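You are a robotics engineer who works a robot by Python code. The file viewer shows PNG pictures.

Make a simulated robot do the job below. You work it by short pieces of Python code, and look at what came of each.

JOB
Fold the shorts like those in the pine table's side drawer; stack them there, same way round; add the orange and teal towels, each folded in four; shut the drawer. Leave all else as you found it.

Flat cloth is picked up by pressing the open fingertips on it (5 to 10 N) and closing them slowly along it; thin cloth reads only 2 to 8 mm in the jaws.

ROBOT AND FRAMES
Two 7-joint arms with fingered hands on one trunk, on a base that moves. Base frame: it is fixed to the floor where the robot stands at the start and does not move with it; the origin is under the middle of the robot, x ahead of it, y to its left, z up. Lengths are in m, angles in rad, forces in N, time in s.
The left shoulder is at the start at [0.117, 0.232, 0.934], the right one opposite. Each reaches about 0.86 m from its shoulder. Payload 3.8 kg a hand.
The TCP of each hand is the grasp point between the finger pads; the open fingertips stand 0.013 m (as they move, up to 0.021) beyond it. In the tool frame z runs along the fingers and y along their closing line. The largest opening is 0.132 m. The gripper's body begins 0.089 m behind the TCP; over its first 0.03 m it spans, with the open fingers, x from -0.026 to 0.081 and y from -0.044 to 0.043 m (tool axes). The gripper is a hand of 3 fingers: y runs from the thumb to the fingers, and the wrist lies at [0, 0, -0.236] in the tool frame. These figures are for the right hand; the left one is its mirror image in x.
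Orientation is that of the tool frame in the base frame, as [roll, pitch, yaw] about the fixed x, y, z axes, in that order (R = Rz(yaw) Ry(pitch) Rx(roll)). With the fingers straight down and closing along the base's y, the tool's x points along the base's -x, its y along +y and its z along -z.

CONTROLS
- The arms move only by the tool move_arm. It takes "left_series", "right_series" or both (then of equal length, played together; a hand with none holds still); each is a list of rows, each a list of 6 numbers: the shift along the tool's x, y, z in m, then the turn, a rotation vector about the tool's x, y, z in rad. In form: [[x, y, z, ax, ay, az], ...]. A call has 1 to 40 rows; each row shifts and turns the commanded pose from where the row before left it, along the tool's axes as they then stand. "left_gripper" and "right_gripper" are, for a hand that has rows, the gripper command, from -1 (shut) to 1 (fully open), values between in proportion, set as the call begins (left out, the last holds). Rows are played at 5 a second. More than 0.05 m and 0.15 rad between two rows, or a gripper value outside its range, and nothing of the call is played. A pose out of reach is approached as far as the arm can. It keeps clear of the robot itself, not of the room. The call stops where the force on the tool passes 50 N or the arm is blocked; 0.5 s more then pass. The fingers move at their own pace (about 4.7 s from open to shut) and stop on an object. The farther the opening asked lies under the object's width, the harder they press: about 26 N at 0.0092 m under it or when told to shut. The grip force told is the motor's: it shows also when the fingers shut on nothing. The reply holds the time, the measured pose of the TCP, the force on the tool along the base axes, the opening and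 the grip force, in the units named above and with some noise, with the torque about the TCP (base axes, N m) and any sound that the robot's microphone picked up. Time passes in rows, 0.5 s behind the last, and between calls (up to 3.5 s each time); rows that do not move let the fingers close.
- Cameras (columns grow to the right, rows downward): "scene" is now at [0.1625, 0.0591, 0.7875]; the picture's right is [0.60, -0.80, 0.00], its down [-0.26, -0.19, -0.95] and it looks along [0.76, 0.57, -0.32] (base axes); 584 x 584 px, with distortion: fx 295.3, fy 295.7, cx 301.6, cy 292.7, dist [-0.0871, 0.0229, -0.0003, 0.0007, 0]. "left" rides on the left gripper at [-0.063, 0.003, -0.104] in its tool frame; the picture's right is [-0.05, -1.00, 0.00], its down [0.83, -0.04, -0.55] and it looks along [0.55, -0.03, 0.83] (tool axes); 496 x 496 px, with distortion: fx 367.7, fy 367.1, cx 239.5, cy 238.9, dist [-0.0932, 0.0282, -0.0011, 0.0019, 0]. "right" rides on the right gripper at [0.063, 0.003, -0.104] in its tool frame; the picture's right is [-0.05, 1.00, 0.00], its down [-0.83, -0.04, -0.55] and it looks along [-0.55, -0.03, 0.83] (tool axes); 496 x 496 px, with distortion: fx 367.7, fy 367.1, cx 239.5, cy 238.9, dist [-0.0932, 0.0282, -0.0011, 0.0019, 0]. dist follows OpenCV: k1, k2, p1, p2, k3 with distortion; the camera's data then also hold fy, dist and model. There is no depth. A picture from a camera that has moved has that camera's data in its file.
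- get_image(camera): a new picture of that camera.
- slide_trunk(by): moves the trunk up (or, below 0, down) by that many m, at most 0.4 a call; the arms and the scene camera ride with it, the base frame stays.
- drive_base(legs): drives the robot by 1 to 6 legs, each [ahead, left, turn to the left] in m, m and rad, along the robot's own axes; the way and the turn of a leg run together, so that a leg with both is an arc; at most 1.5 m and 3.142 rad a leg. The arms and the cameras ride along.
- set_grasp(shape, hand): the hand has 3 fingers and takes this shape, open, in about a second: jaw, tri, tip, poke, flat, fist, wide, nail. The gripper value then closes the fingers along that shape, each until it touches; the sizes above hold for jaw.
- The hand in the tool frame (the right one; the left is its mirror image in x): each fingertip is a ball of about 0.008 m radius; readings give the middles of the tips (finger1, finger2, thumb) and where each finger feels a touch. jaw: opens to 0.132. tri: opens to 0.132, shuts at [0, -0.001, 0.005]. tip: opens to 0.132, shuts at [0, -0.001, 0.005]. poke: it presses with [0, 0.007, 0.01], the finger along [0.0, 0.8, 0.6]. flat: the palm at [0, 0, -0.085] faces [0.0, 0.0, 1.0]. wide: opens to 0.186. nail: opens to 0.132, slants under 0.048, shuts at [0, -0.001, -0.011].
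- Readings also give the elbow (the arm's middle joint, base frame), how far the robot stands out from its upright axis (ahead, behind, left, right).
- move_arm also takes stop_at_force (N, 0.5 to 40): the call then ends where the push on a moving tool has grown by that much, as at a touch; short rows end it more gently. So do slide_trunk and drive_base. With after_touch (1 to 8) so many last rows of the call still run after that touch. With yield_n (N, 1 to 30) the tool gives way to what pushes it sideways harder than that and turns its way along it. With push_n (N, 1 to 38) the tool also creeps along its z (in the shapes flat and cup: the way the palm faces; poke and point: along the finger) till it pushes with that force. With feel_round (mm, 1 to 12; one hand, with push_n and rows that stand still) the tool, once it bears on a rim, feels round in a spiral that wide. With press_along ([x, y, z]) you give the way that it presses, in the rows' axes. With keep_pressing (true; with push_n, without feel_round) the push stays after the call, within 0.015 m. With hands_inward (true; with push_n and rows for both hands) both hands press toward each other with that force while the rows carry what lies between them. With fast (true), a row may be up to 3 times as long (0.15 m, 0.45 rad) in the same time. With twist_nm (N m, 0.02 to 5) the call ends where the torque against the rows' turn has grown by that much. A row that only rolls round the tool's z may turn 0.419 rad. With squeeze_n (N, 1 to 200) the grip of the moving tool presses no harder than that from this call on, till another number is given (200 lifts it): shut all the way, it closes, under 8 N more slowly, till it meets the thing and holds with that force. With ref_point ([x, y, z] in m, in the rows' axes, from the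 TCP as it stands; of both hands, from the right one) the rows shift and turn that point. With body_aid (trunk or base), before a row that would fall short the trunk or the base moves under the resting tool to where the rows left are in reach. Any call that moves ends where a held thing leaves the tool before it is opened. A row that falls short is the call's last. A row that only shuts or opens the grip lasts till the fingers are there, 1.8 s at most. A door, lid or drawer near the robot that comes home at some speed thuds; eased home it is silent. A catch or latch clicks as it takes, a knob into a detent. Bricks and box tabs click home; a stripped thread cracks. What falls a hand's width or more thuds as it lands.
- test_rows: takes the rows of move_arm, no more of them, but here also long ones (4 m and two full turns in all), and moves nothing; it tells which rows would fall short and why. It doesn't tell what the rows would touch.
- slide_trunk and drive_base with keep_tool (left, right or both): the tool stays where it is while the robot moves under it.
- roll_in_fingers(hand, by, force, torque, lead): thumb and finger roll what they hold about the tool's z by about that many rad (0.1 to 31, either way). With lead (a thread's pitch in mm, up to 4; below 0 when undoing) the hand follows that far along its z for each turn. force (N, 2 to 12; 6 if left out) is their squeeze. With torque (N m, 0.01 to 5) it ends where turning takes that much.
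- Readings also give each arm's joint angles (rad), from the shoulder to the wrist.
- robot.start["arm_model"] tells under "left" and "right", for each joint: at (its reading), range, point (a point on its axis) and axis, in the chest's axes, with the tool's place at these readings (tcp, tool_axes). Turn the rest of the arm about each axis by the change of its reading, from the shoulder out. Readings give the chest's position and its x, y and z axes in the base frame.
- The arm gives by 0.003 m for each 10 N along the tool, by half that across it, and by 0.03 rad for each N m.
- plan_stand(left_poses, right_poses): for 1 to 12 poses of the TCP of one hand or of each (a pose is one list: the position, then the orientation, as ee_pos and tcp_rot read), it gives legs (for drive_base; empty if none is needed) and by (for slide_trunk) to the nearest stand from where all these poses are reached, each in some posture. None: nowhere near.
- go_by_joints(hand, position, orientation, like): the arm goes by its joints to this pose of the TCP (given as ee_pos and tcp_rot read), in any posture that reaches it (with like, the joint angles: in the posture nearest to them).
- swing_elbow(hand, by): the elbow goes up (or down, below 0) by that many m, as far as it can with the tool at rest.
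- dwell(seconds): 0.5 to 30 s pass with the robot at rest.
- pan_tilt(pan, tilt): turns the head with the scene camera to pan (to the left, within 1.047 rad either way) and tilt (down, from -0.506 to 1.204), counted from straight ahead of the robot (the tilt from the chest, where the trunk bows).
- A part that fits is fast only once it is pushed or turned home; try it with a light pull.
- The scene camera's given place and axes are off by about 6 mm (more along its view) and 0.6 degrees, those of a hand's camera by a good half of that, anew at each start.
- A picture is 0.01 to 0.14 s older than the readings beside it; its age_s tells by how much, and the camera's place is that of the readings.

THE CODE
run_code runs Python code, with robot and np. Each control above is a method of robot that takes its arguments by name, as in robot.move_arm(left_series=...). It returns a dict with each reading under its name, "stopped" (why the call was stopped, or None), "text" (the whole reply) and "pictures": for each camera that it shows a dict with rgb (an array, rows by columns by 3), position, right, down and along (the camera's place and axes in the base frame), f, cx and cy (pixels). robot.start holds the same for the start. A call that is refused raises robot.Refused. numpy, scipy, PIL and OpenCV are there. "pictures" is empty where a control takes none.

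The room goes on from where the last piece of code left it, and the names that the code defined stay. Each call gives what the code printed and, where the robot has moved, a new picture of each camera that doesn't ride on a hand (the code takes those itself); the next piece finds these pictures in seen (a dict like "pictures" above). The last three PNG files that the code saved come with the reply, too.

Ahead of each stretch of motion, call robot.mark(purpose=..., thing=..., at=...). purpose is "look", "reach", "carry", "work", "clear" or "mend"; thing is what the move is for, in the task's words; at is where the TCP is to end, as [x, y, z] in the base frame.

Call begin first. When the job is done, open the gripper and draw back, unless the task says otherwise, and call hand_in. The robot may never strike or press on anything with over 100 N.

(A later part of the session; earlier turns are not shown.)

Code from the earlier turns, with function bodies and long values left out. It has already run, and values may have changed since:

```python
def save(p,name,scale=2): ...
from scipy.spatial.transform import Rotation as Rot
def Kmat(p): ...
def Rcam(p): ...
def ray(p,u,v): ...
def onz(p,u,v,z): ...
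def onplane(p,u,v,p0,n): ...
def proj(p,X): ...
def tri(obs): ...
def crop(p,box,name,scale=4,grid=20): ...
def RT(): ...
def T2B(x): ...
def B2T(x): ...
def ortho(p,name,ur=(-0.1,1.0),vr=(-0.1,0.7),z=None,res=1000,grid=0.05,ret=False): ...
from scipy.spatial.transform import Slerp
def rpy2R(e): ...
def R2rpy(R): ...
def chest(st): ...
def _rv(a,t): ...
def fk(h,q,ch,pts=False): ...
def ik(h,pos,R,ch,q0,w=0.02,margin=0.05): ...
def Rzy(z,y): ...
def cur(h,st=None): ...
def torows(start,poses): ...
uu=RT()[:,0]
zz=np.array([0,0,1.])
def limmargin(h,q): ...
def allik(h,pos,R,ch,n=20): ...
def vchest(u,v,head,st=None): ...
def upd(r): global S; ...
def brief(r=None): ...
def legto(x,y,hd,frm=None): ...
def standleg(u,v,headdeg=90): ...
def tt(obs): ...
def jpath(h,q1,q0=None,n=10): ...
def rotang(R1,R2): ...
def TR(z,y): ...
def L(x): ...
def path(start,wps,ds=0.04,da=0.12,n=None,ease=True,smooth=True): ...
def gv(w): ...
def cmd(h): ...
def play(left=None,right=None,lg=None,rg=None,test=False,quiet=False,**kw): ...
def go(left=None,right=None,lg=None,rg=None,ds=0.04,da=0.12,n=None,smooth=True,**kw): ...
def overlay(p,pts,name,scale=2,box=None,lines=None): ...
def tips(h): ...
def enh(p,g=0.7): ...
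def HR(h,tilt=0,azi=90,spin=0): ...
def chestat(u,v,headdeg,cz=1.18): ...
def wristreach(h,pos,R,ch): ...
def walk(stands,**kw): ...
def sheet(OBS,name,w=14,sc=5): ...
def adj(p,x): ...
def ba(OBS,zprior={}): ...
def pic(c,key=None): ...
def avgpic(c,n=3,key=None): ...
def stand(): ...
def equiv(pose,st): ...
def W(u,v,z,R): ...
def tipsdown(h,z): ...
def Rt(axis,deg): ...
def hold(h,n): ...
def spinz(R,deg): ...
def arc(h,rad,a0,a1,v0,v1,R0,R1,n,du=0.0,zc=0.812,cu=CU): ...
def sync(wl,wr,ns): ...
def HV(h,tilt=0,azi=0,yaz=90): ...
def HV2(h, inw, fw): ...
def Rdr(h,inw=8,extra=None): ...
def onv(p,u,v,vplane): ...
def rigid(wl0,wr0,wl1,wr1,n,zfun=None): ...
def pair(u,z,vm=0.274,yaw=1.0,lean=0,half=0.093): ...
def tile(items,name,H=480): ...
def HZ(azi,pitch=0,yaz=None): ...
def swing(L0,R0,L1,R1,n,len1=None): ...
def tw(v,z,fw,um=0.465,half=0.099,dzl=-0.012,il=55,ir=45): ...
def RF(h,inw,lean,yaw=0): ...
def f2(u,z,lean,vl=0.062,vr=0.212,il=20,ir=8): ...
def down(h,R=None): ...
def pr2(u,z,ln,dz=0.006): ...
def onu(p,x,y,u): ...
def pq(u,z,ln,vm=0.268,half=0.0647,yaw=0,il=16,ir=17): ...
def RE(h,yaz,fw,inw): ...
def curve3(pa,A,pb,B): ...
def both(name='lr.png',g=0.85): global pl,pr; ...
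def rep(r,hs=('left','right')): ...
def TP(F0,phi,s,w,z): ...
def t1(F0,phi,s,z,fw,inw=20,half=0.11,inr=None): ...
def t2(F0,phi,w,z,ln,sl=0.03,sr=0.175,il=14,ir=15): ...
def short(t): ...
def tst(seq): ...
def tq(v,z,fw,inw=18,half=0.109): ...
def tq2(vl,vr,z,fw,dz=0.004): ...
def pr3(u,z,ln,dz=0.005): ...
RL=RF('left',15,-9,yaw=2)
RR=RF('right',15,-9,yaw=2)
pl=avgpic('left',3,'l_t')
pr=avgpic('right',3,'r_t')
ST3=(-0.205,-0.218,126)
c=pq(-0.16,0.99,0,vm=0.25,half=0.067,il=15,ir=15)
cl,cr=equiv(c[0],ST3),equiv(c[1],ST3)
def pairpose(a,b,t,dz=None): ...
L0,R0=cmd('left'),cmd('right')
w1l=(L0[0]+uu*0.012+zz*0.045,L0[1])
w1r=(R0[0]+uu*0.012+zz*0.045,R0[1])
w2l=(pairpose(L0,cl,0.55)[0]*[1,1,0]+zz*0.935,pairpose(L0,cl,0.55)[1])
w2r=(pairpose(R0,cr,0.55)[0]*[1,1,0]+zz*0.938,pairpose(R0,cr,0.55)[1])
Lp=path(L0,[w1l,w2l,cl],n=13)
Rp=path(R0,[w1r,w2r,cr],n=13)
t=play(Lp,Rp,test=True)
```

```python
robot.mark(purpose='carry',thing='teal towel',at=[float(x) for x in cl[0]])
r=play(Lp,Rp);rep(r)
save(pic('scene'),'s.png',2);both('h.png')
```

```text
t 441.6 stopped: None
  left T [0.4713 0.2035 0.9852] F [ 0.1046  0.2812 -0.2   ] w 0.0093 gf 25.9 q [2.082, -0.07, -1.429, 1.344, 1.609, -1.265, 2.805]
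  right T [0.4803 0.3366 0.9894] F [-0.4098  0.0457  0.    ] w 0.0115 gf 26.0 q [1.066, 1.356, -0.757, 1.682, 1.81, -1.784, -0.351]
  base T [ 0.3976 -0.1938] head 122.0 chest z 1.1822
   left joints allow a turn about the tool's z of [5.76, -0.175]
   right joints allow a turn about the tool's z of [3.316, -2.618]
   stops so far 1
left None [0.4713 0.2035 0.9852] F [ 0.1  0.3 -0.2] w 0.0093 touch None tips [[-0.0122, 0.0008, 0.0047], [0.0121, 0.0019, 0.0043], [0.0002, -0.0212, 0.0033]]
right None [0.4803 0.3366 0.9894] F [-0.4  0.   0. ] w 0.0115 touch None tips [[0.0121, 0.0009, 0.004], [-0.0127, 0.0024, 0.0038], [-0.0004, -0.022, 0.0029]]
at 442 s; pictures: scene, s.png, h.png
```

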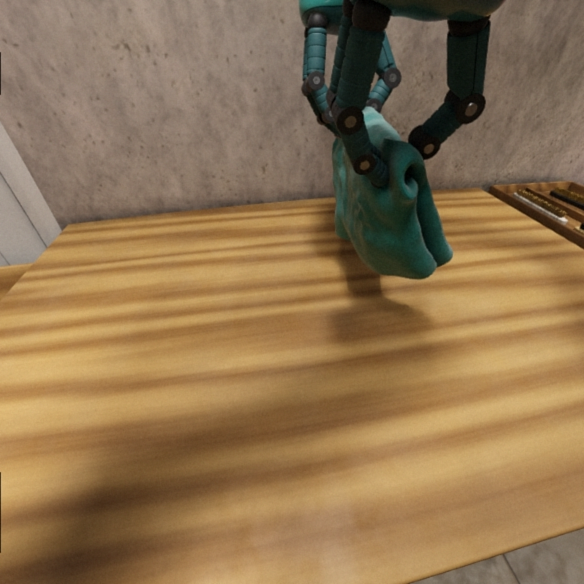

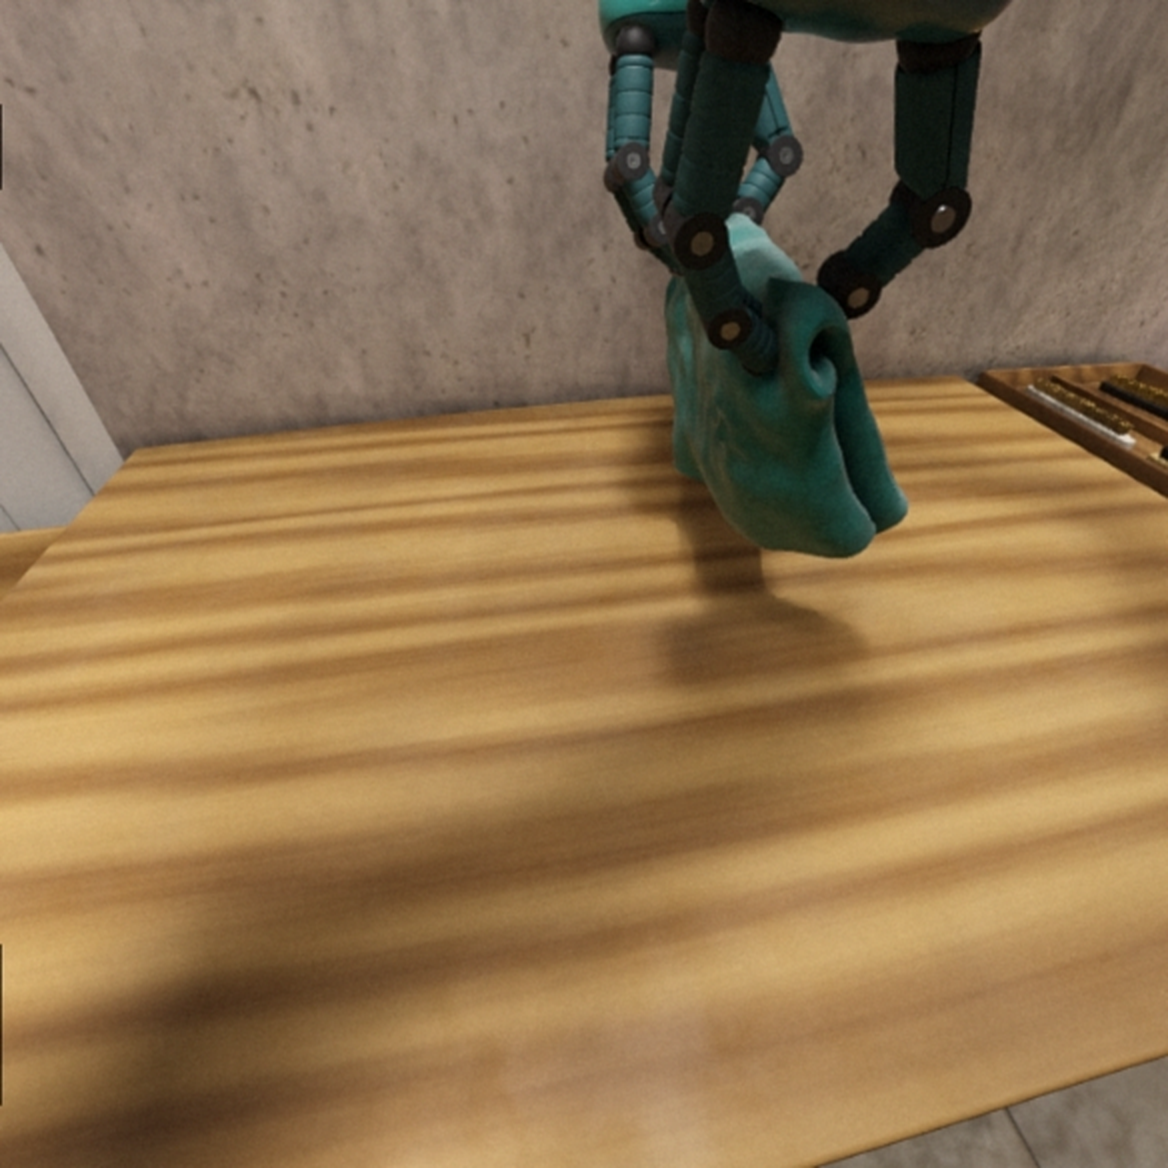

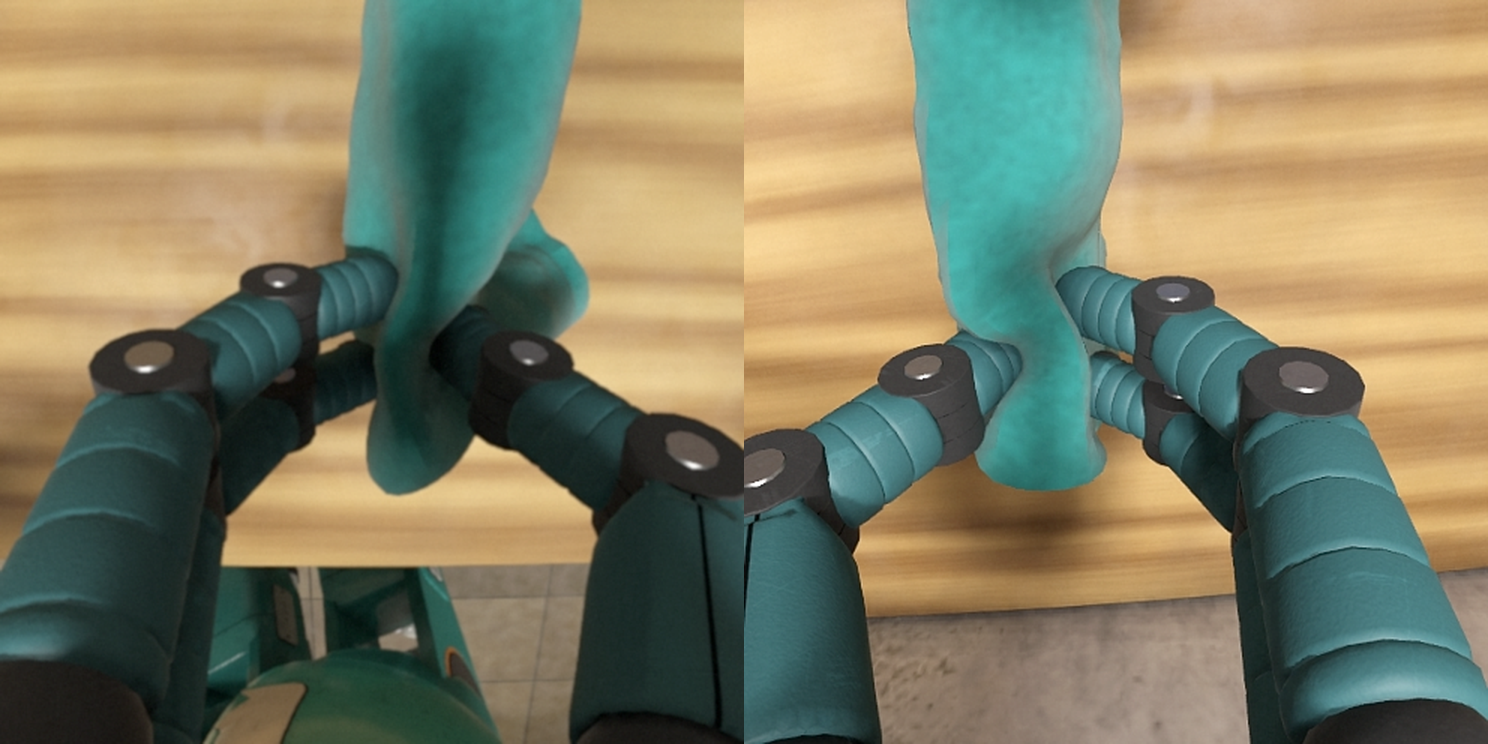

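```python
robot.mark(purpose='carry',thing='teal towel',at=[float(x) for x in c[0][0]])
r=walk([(0.02,-0.372,122),ST3]);rep(r)
save(pic('scene'),'s.png',2);both('h.png')
```

```text
t 448.6 stopped: None
  left T [-0.1549  0.1847  0.9845] F [-0.0589  0.1286 -0.5   ] w 0.0093 gf 26.2 q [2.082, -0.072, -1.429, 1.34, 1.609, -1.269, 2.803]
  right T [-0.1533  0.3177  0.9887] F [-0.5035  0.0806  0.2   ] w 0.0115 gf 26.2 q [1.068, 1.356, -0.757, 1.681, 1.808, -1.782, -0.349]
  base T [-0.2032 -0.2185] head 125.4 chest z 1.1823
   stops so far 1
left None [-0.1549  0.1847  0.9845] F [-0.1  0.1 -0.5] w 0.0093 touch None tips [[-0.0122, 0.0008, 0.0047], [0.0121, 0.0019, 0.0043], [0.0002, -0.0212, 0.0033]]
right None [-0.1533  0.3177  0.9887] F [-0.5  0.1  0.2] w 0.0115 touch None tips [[0.0121, 0.0009, 0.004], [-0.0127, 0.0024, 0.0038], [-0.0004, -0.022, 0.0029]]
at 450 s; pictures: scene, s.png, h.png
```

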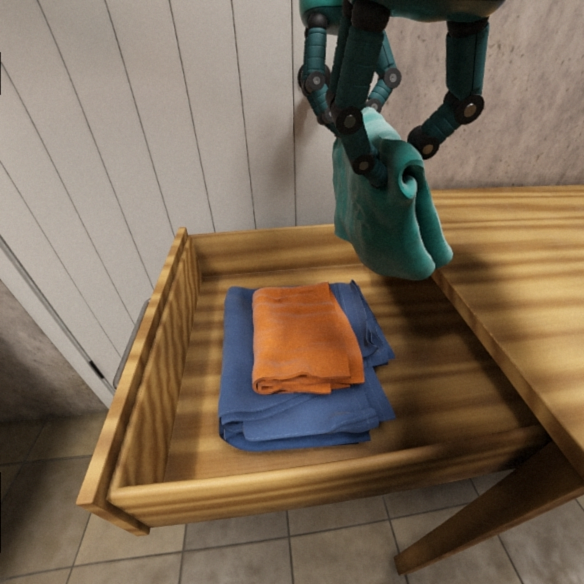

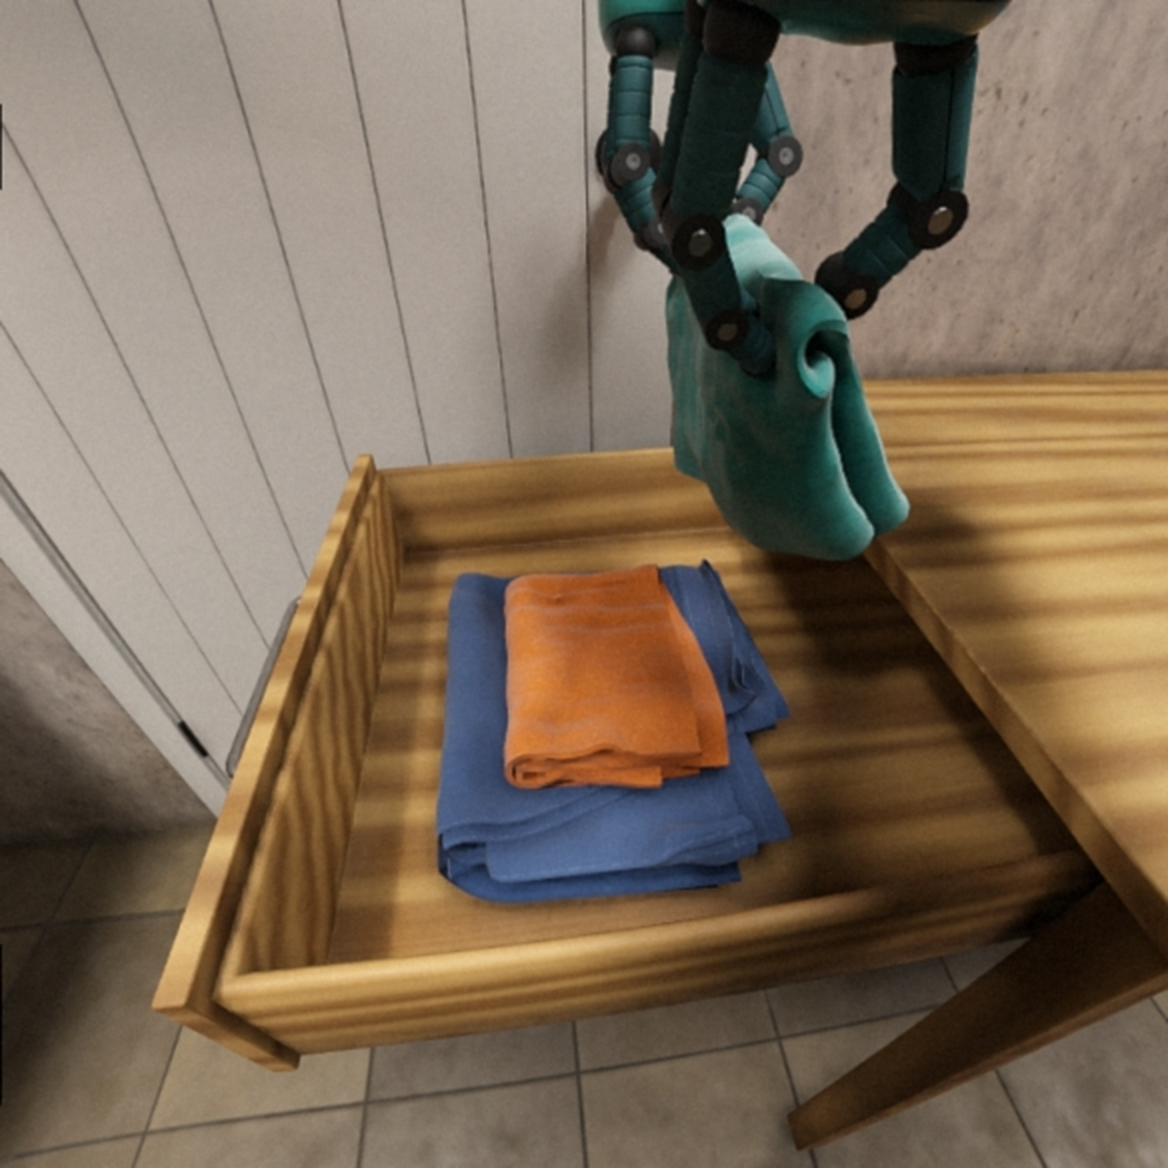

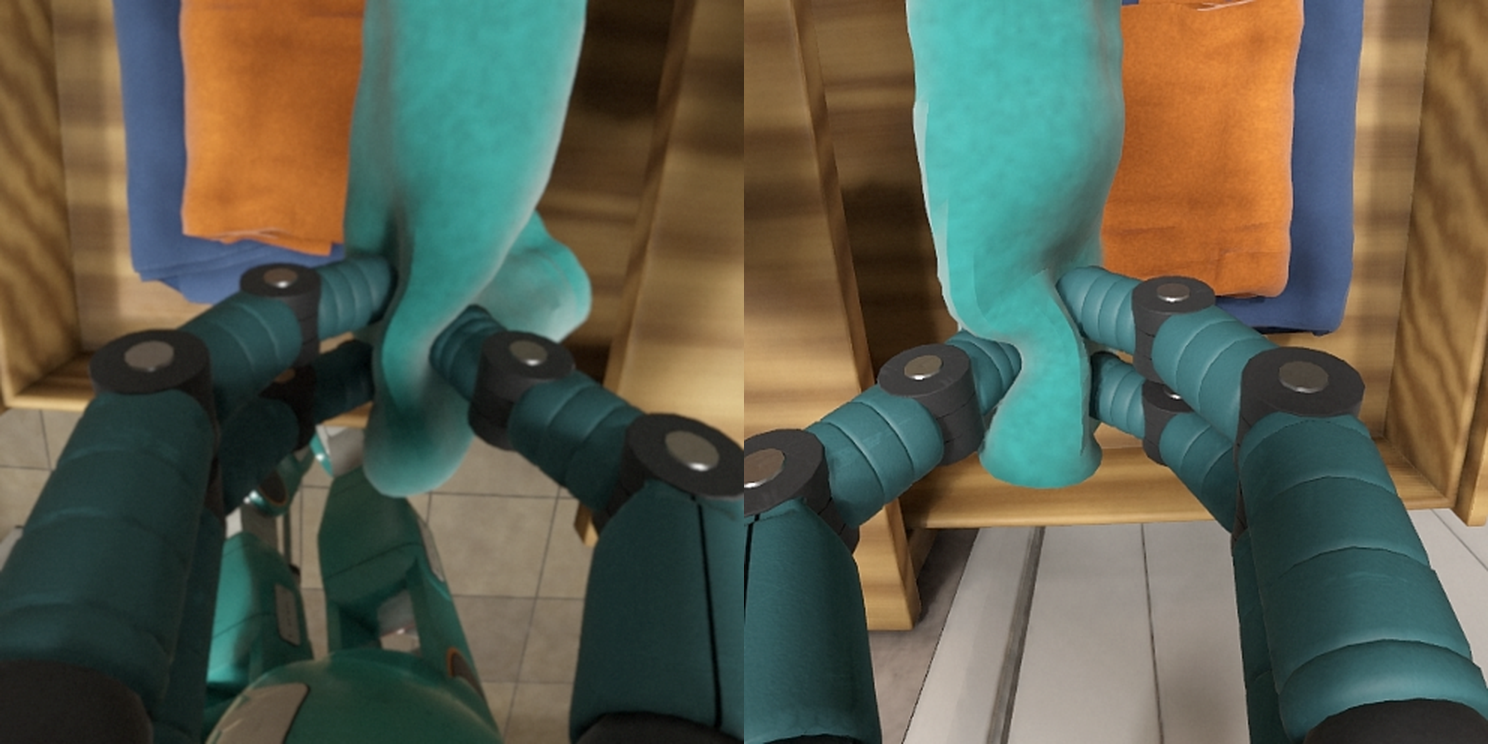

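```python
ps=avgpic('scene',4,'s_t')
ortho(ps,'o.png',(-0.45,0.05),(0.02,0.55),0.722,0.0006,0.05)
crop(ps,(310,80,480,300),'c.png',5,20)
```

```text
at 450 s; pictures: c.png
```

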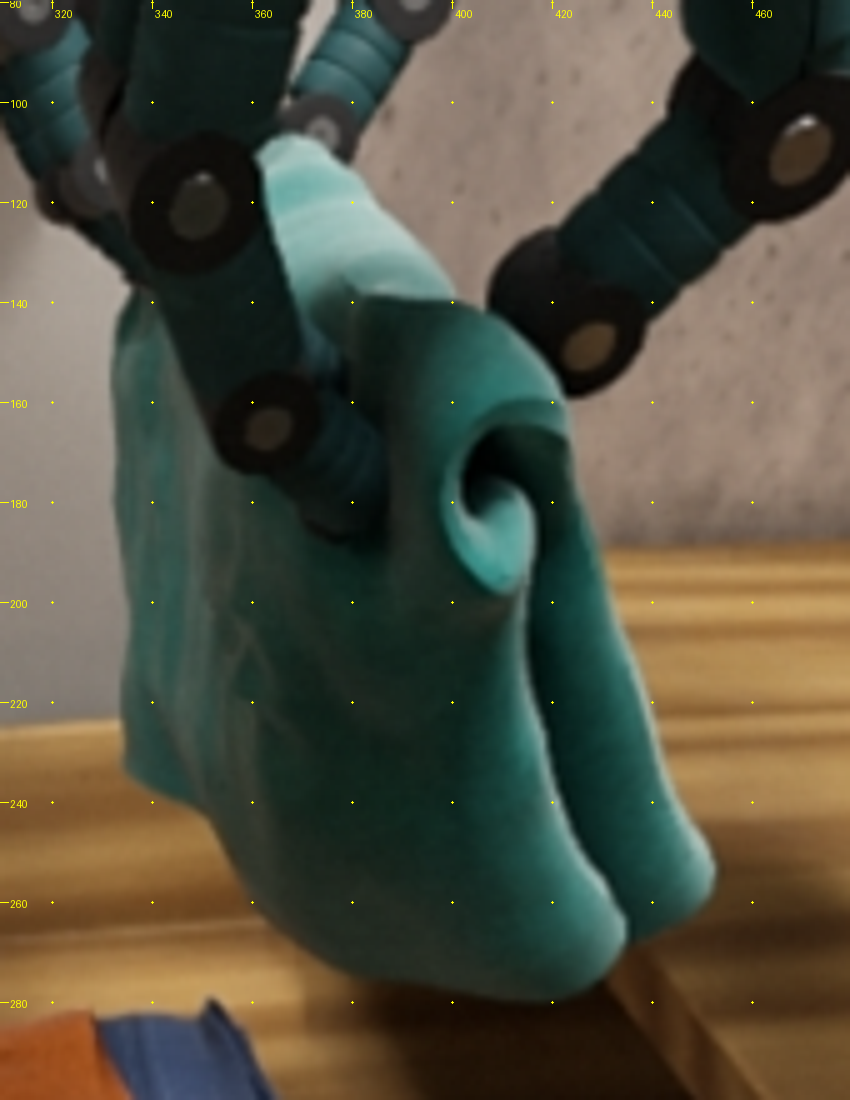

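```python
ortho(ps,'o.png',(-0.45,0.05),(0.02,0.55),0.722,1800,0.05)
print('near lower ends',onv(ps,433,267,0.16),onv(ps,452,255,0.16),onv(ps,415,279,0.17), onv(ps,335,232,0.35), onv(ps,408,196,0.15))
print('pile orange corners',[B2T(onz(ps,x/2,y/2,z)) for x,y,z in[(507,770,0.72),(727,765,0.715),(657,567,0.72),(507,585,0.725)]])
# triangulate the hanging corner with left cam
print(tt([(ps,452,255),(pl,588/1.5,290/1.5)]))
```

```text
near lower ends [-0.1012  0.16    0.8978] [-0.0861  0.16    0.9094] [-0.109   0.17    0.8774] [-0.1439  0.35    0.8337] [-0.1466  0.15    0.9703]
pile orange corners [array([-0.2819,  0.1789,  0.72  ]), array([-0.1403,  0.1651,  0.715 ]), array([-0.1441,  0.3687,  0.72  ]), array([-0.2779,  0.3574,  0.725 ])]
(array([-0.0675,  0.1825,  0.8933]), [0.0001, 0.0001])
at 450 s; pictures: o.png
```

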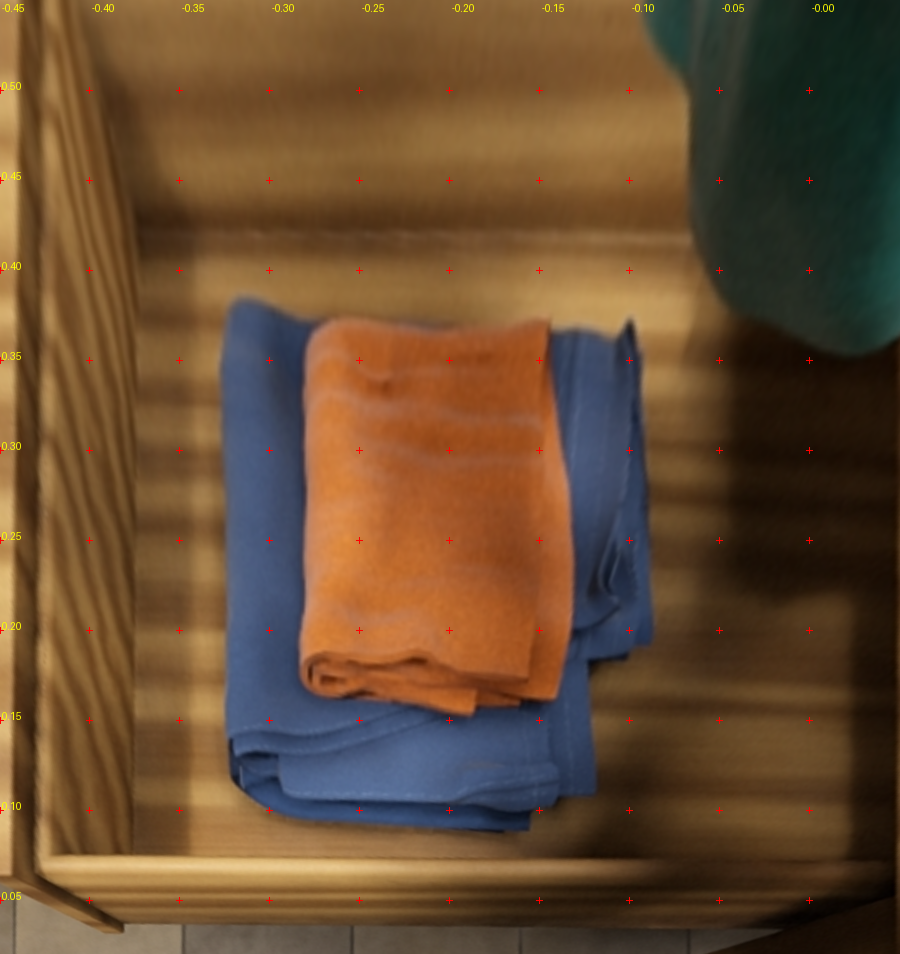

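```python
def pt(u,z,ln,**k): return pq(u,z,ln,vm=0.269,half=0.0668,**k)
seq=[pt(-0.135,0.89,0),pt(-0.135,0.846,0),pt(-0.146,0.824,-3),pt(-0.176,0.797,-8),pt(-0.218,0.772,-13),pt(-0.241,0.757,-16)]
print(tst(seq))
Lp=path(cmd('left'),[s[0] for s in seq[:2]],n=8);Rp=path(cmd('right'),[s[1] for s in seq[:2]],n=8)
t=play(Lp,Rp,test=True)
if 'every row' in t['text']:
    robot.mark(purpose='carry',thing='teal towel',at=[float(x) for x in seq[-1][0][0]])
    r=play(Lp,Rp);rep(r)
    ps=avgpic('scene',3,'s_t');crop(ps,(180,120,460,460),'c.png',4,20);both('h.png')
```

```text
OK
TEST: every row is in reach
t 452.5 stopped: None
  left T [-0.1351  0.2023  0.8462] F [-0.048   0.4446 -0.3   ] w 0.0093 gf 26.1 q [1.871, -0.291, -1.644, 1.112, 1.442, -1.082, 2.81]
  right T [-0.135   0.336   0.8489] F [-0.0349 -0.0937  0.4   ] w 0.0115 gf 26.1 q [0.867, 1.236, -0.836, 1.515, 1.646, -1.581, -0.539]
  base T [-0.2035 -0.2184] head 125.4 chest z 1.1826
   left joints allow a turn about the tool's z of [5.76, -0.175]
   right joints allow a turn about the tool's z of [3.491, -2.443]
   stops so far 1
left None [-0.1351  0.2023  0.8462] F [-0.   0.4 -0.3] w 0.0093 touch None tips [[-0.0122, 0.0008, 0.0047], [0.0121, 0.0019, 0.0043], [0.0002, -0.0212, 0.0033]]
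right None [-0.135   0.336   0.8489] F [-0.  -0.1  0.4] w 0.0115 touch None tips [[0.0121, 0.0009, 0.004], [-0.0127, 0.0024, 0.0038], [-0.0004, -0.022, 0.0029]]
at 453 s; pictures: scene, c.png, h.png
```

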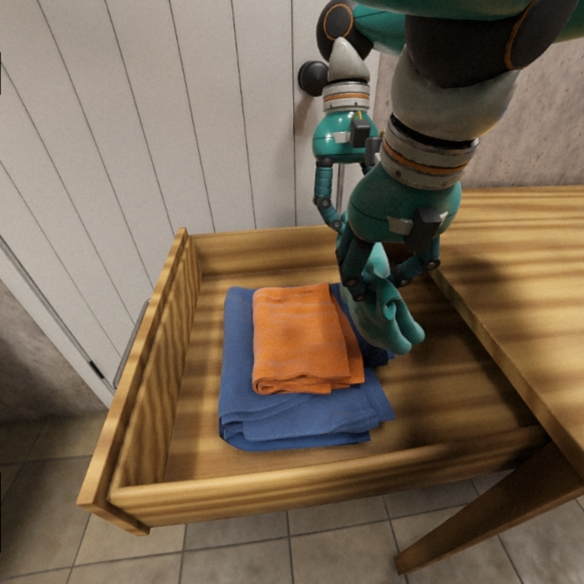

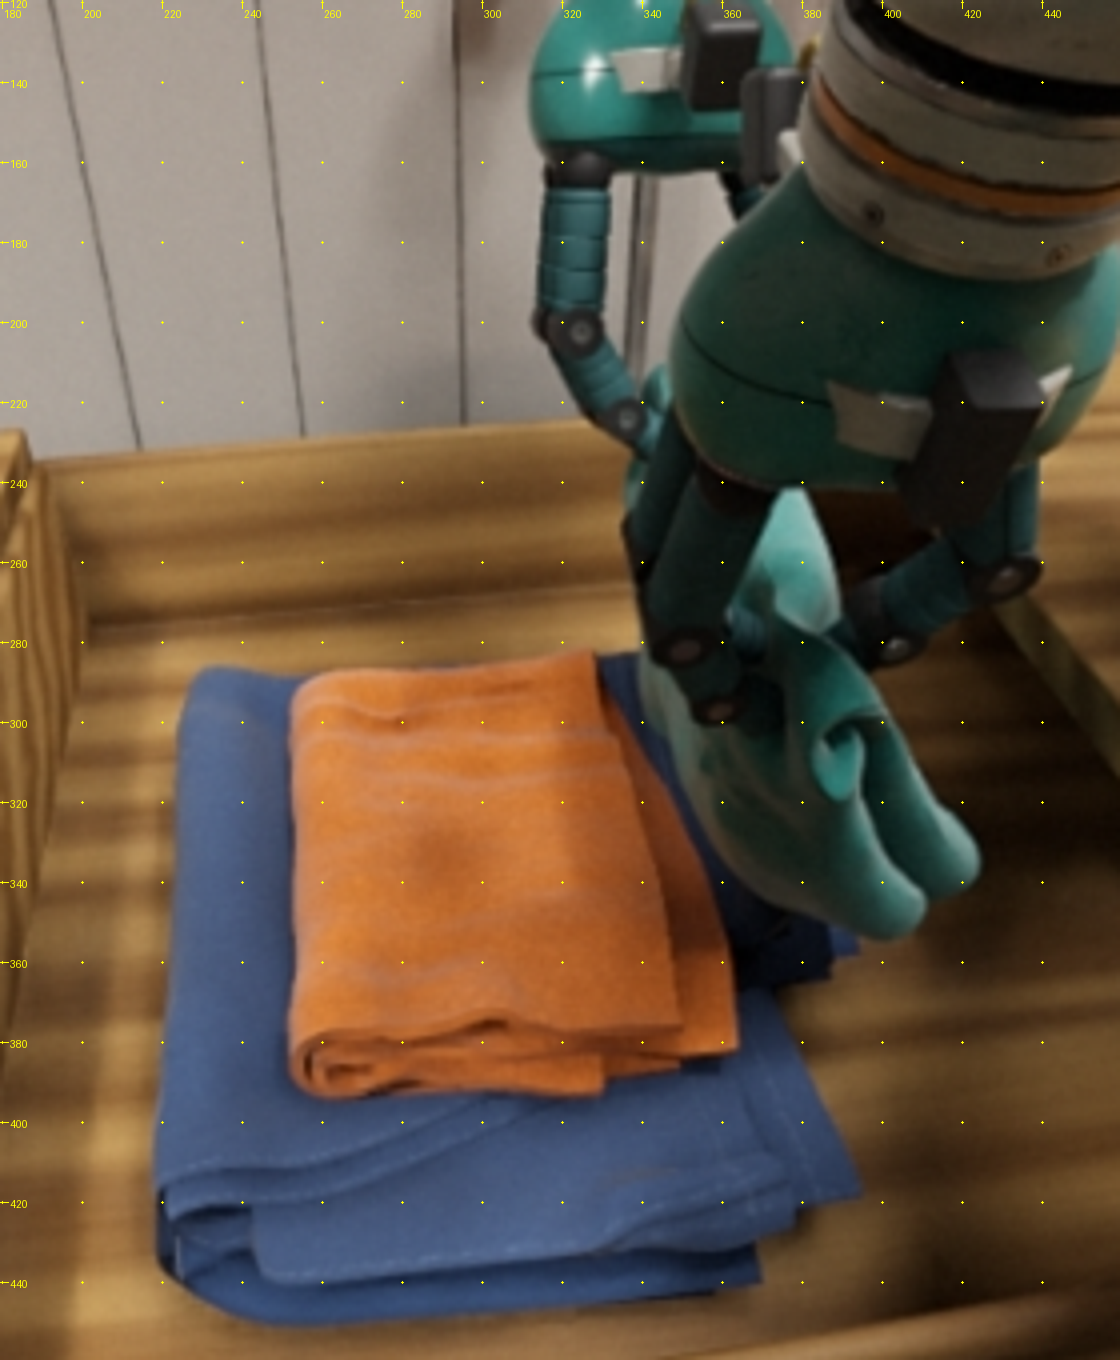

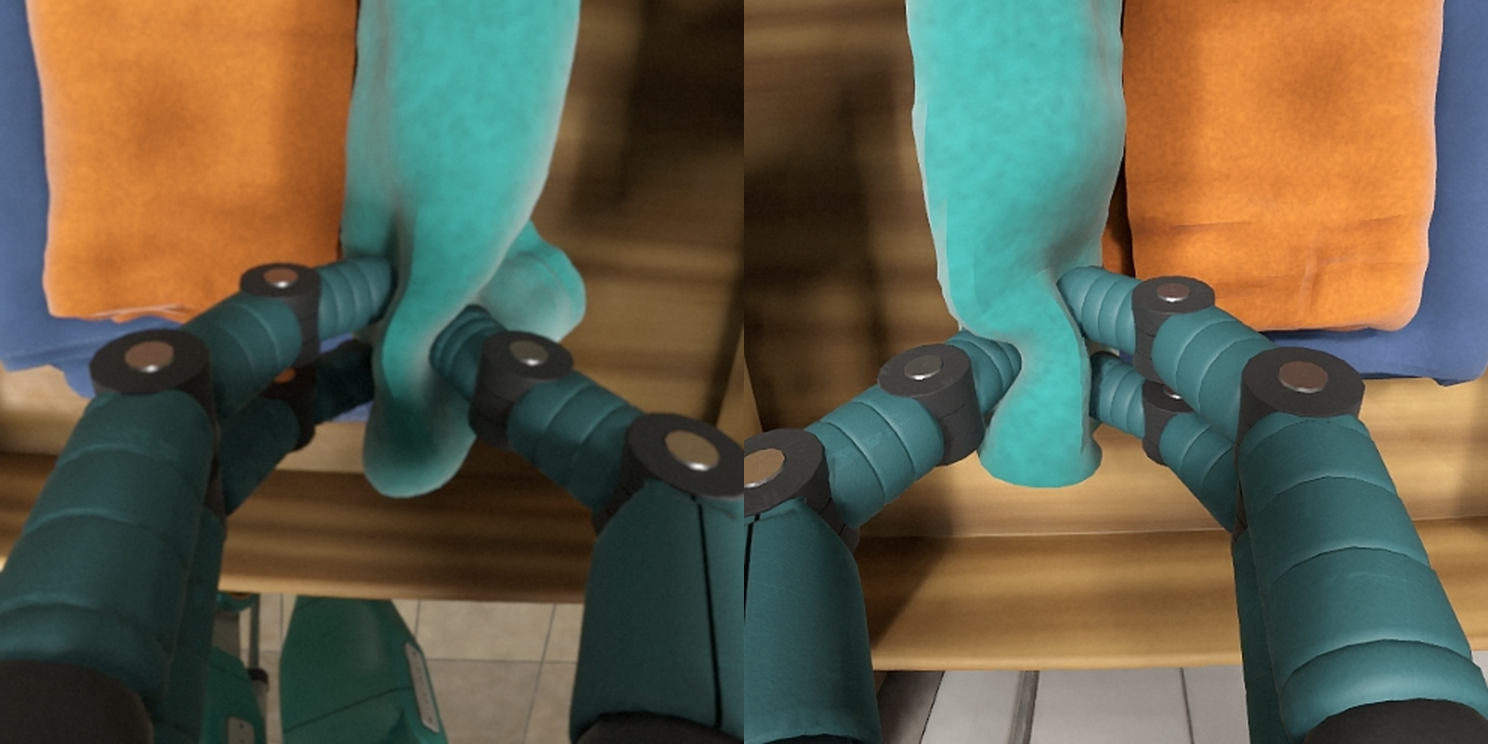

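```python
seq2=[pt(-0.143,0.826,-3),pt(-0.174,0.798,-8),pt(-0.217,0.772,-13),pt(-0.241,0.757,-16)]
Lp=path(cmd('left'),[s[0] for s in seq2],n=11);Rp=path(cmd('right'),[s[1] for s in seq2],n=11)
t=play(Lp,Rp,test=True)
if 'every row' in t['text']:
    r=play(Lp,Rp);rep(r)
    ps=avgpic('scene',3,'s_t');crop(ps,(180,180,460,460),'c.png',4,20);both('h.png')
```

```text
TEST: every row is in reach
t 455.6 stopped: None
  left T [-0.2418  0.2028  0.7571] F [ 0.7607  0.0372 -0.1   ] w 0.0099 gf 25.8 q [1.573, 0.058, -1.778, 1.297, 1.367, -0.689, 2.676]
  right T [-0.2407  0.3357  0.7605] F [ 0.1875 -0.0697  0.5   ] w 0.0118 gf 25.9 q [1.11, 0.695, -1.07, 0.935, 1.393, -1.691, -0.496]
  base T [-0.2035 -0.2184] head 125.4 chest z 1.1823
   left joints allow a turn about the tool's z of [5.585, -0.349]
   right joints allow a turn about the tool's z of [3.491, -2.443]
   stops so far 1
left None [-0.2418  0.2028  0.7571] F [ 0.8  0.  -0.1] w 0.0099 touch None tips [[-0.012, 0.0018, 0.0043], [0.0121, 0.0015, 0.0046], [-0.0003, -0.0217, 0.0033]]
right None [-0.2407  0.3357  0.7605] F [ 0.2 -0.1  0.5] w 0.0118 touch None tips [[0.0124, 0.0004, 0.0032], [-0.0126, 0.0014, 0.0029], [-0.0004, -0.022, 0.0029]]
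at 456 s; pictures: scene, c.png, h.png
```

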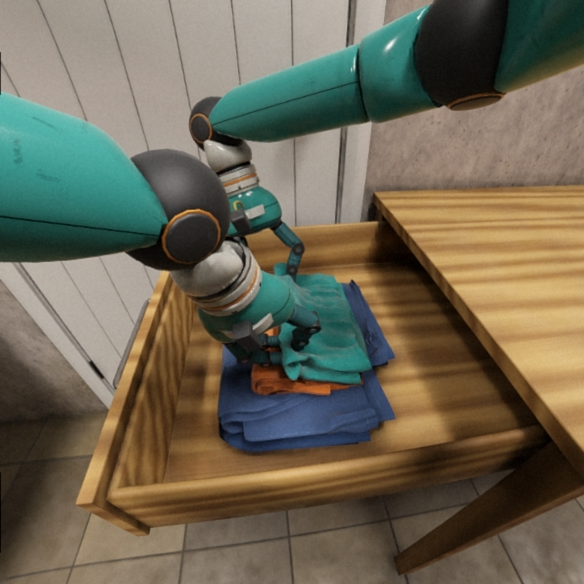

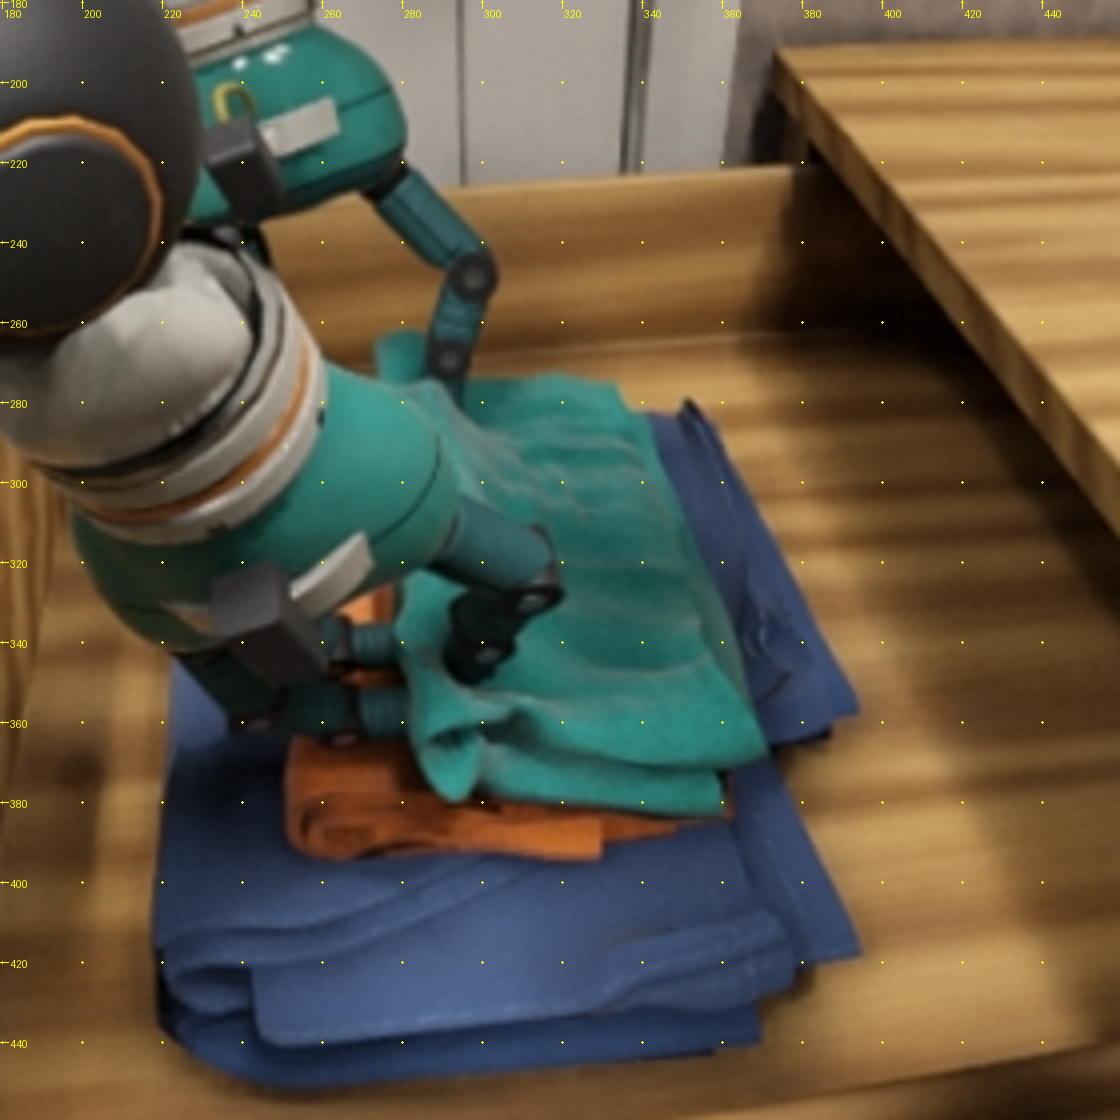

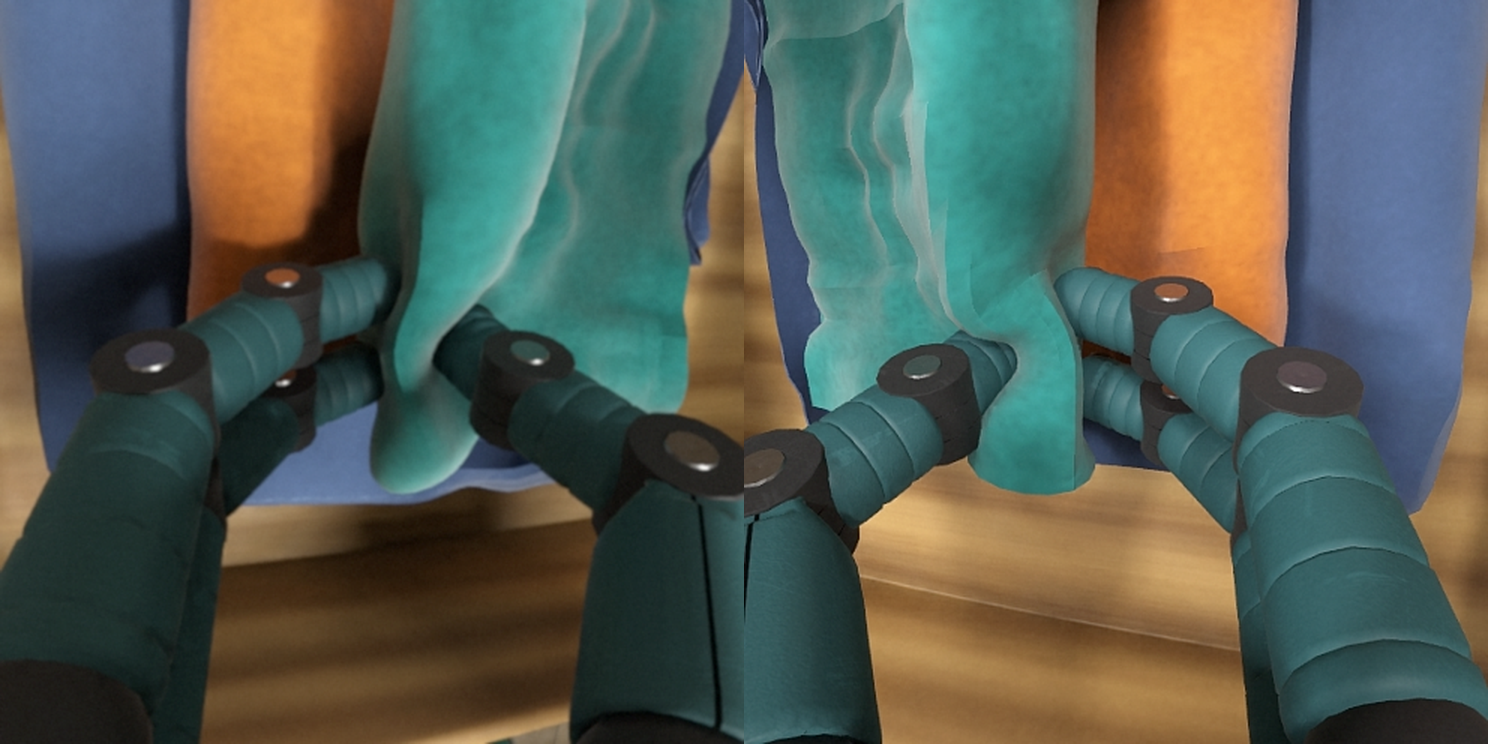

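```python
seq3=[pt(-0.247,0.761,-14),pt(-0.255,0.766,-12)]
Lp=path(cmd('left'),[s[0] for s in seq3],n=7);Rp=path(cmd('right'),[s[1] for s in seq3],n=7)
t=play(Lp,Rp,test=True)
if 'every row' in t['text']:
    robot.mark(purpose='clear',thing='teal towel',at=[float(x) for x in seq3[-1][0][0]])
    r=play(Lp,Rp,gv(0.052),gv(0.052));rep(r)
    ps=avgpic('scene',3,'s_t');crop(ps,(180,180,460,460),'c.png',4,20);both('h.png')
```

```text
TEST: every row is in reach
t 457.6 stopped: None
  left T [-0.2547  0.2022  0.7664] F [ 0.2463 -0.1983  0.1   ] w 0.0528 gf 0.1 q [1.616, 0.065, -1.789, 1.33, 1.342, -0.747, 2.719]
  right T [-0.2553  0.3357  0.7694] F [-0.0589  0.1286  0.6   ] w 0.0525 gf 0.0 q [1.108, 0.709, -1.037, 0.97, 1.41, -1.67, -0.494]
  base T [-0.2035 -0.2184] head 125.4 chest z 1.1823
   left joints allow a turn about the tool's z of [5.76, -0.873]
   right joints allow a turn about the tool's z of [3.491, -2.443]
   stops so far 1
left None [-0.2547  0.2022  0.7664] F [ 0.2 -0.2  0.1] w 0.0528 touch None tips [[-0.0121, 0.0344, 0.005], [0.0123, 0.0351, 0.0049], [0.0006, -0.0352, 0.0048]]
right None [-0.2553  0.3357  0.7694] F [-0.1  0.1  0.6] w 0.0525 touch None tips [[0.0121, 0.0336, 0.005], [-0.0123, 0.0342, 0.0054], [-0.0006, -0.0355, 0.0041]]
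at 458 s; pictures: scene, c.png, h.png
```

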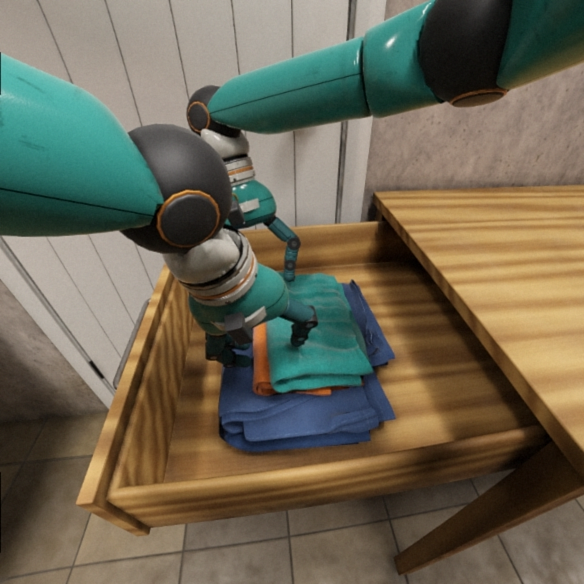

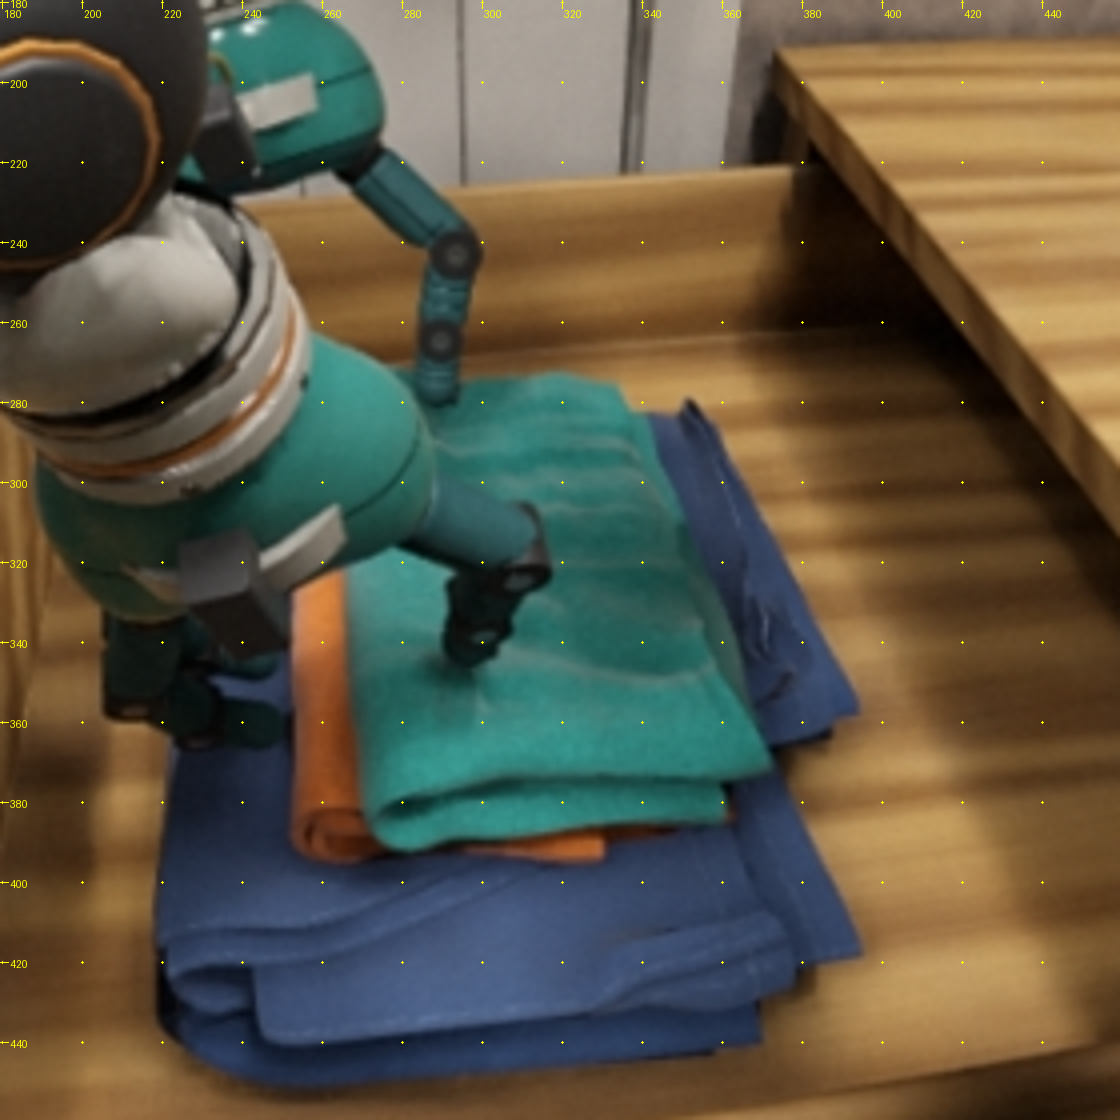

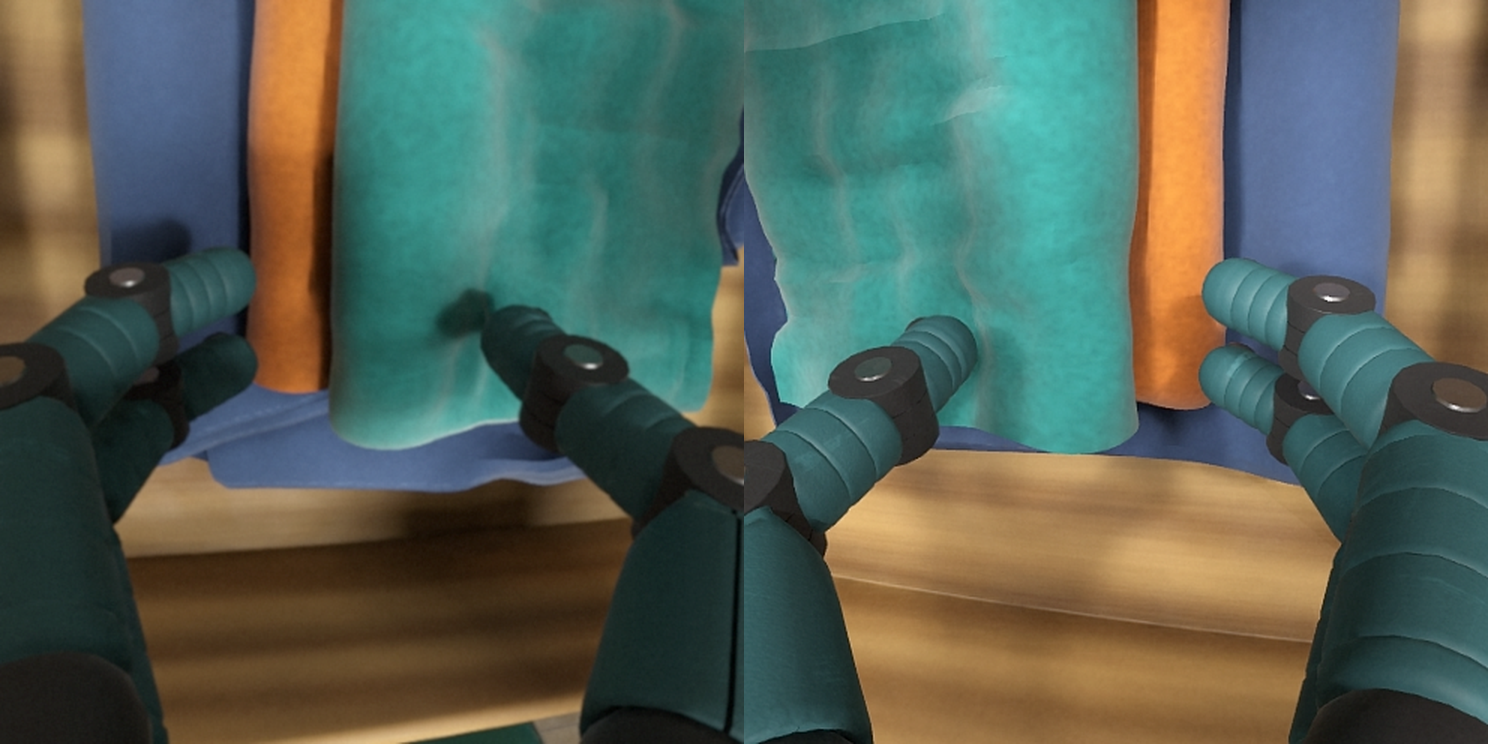

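```python
K={'s':ps,'l':pl,'r':pr};KEEP1=dict(K)
print('open corner',tt([(ps,372,372.5),(pl,706/1.5,408/1.5)]))
crop(pl,(140,120,496,360),'c1.png',3,20);crop(ps,(240,330,390,410),'c2.png',7,10)
```

```text
open corner (array([-0.1286,  0.168 ,  0.737 ]), [0.0044, 0.0044])
at 458 s; pictures: c1.png, c2.png
```

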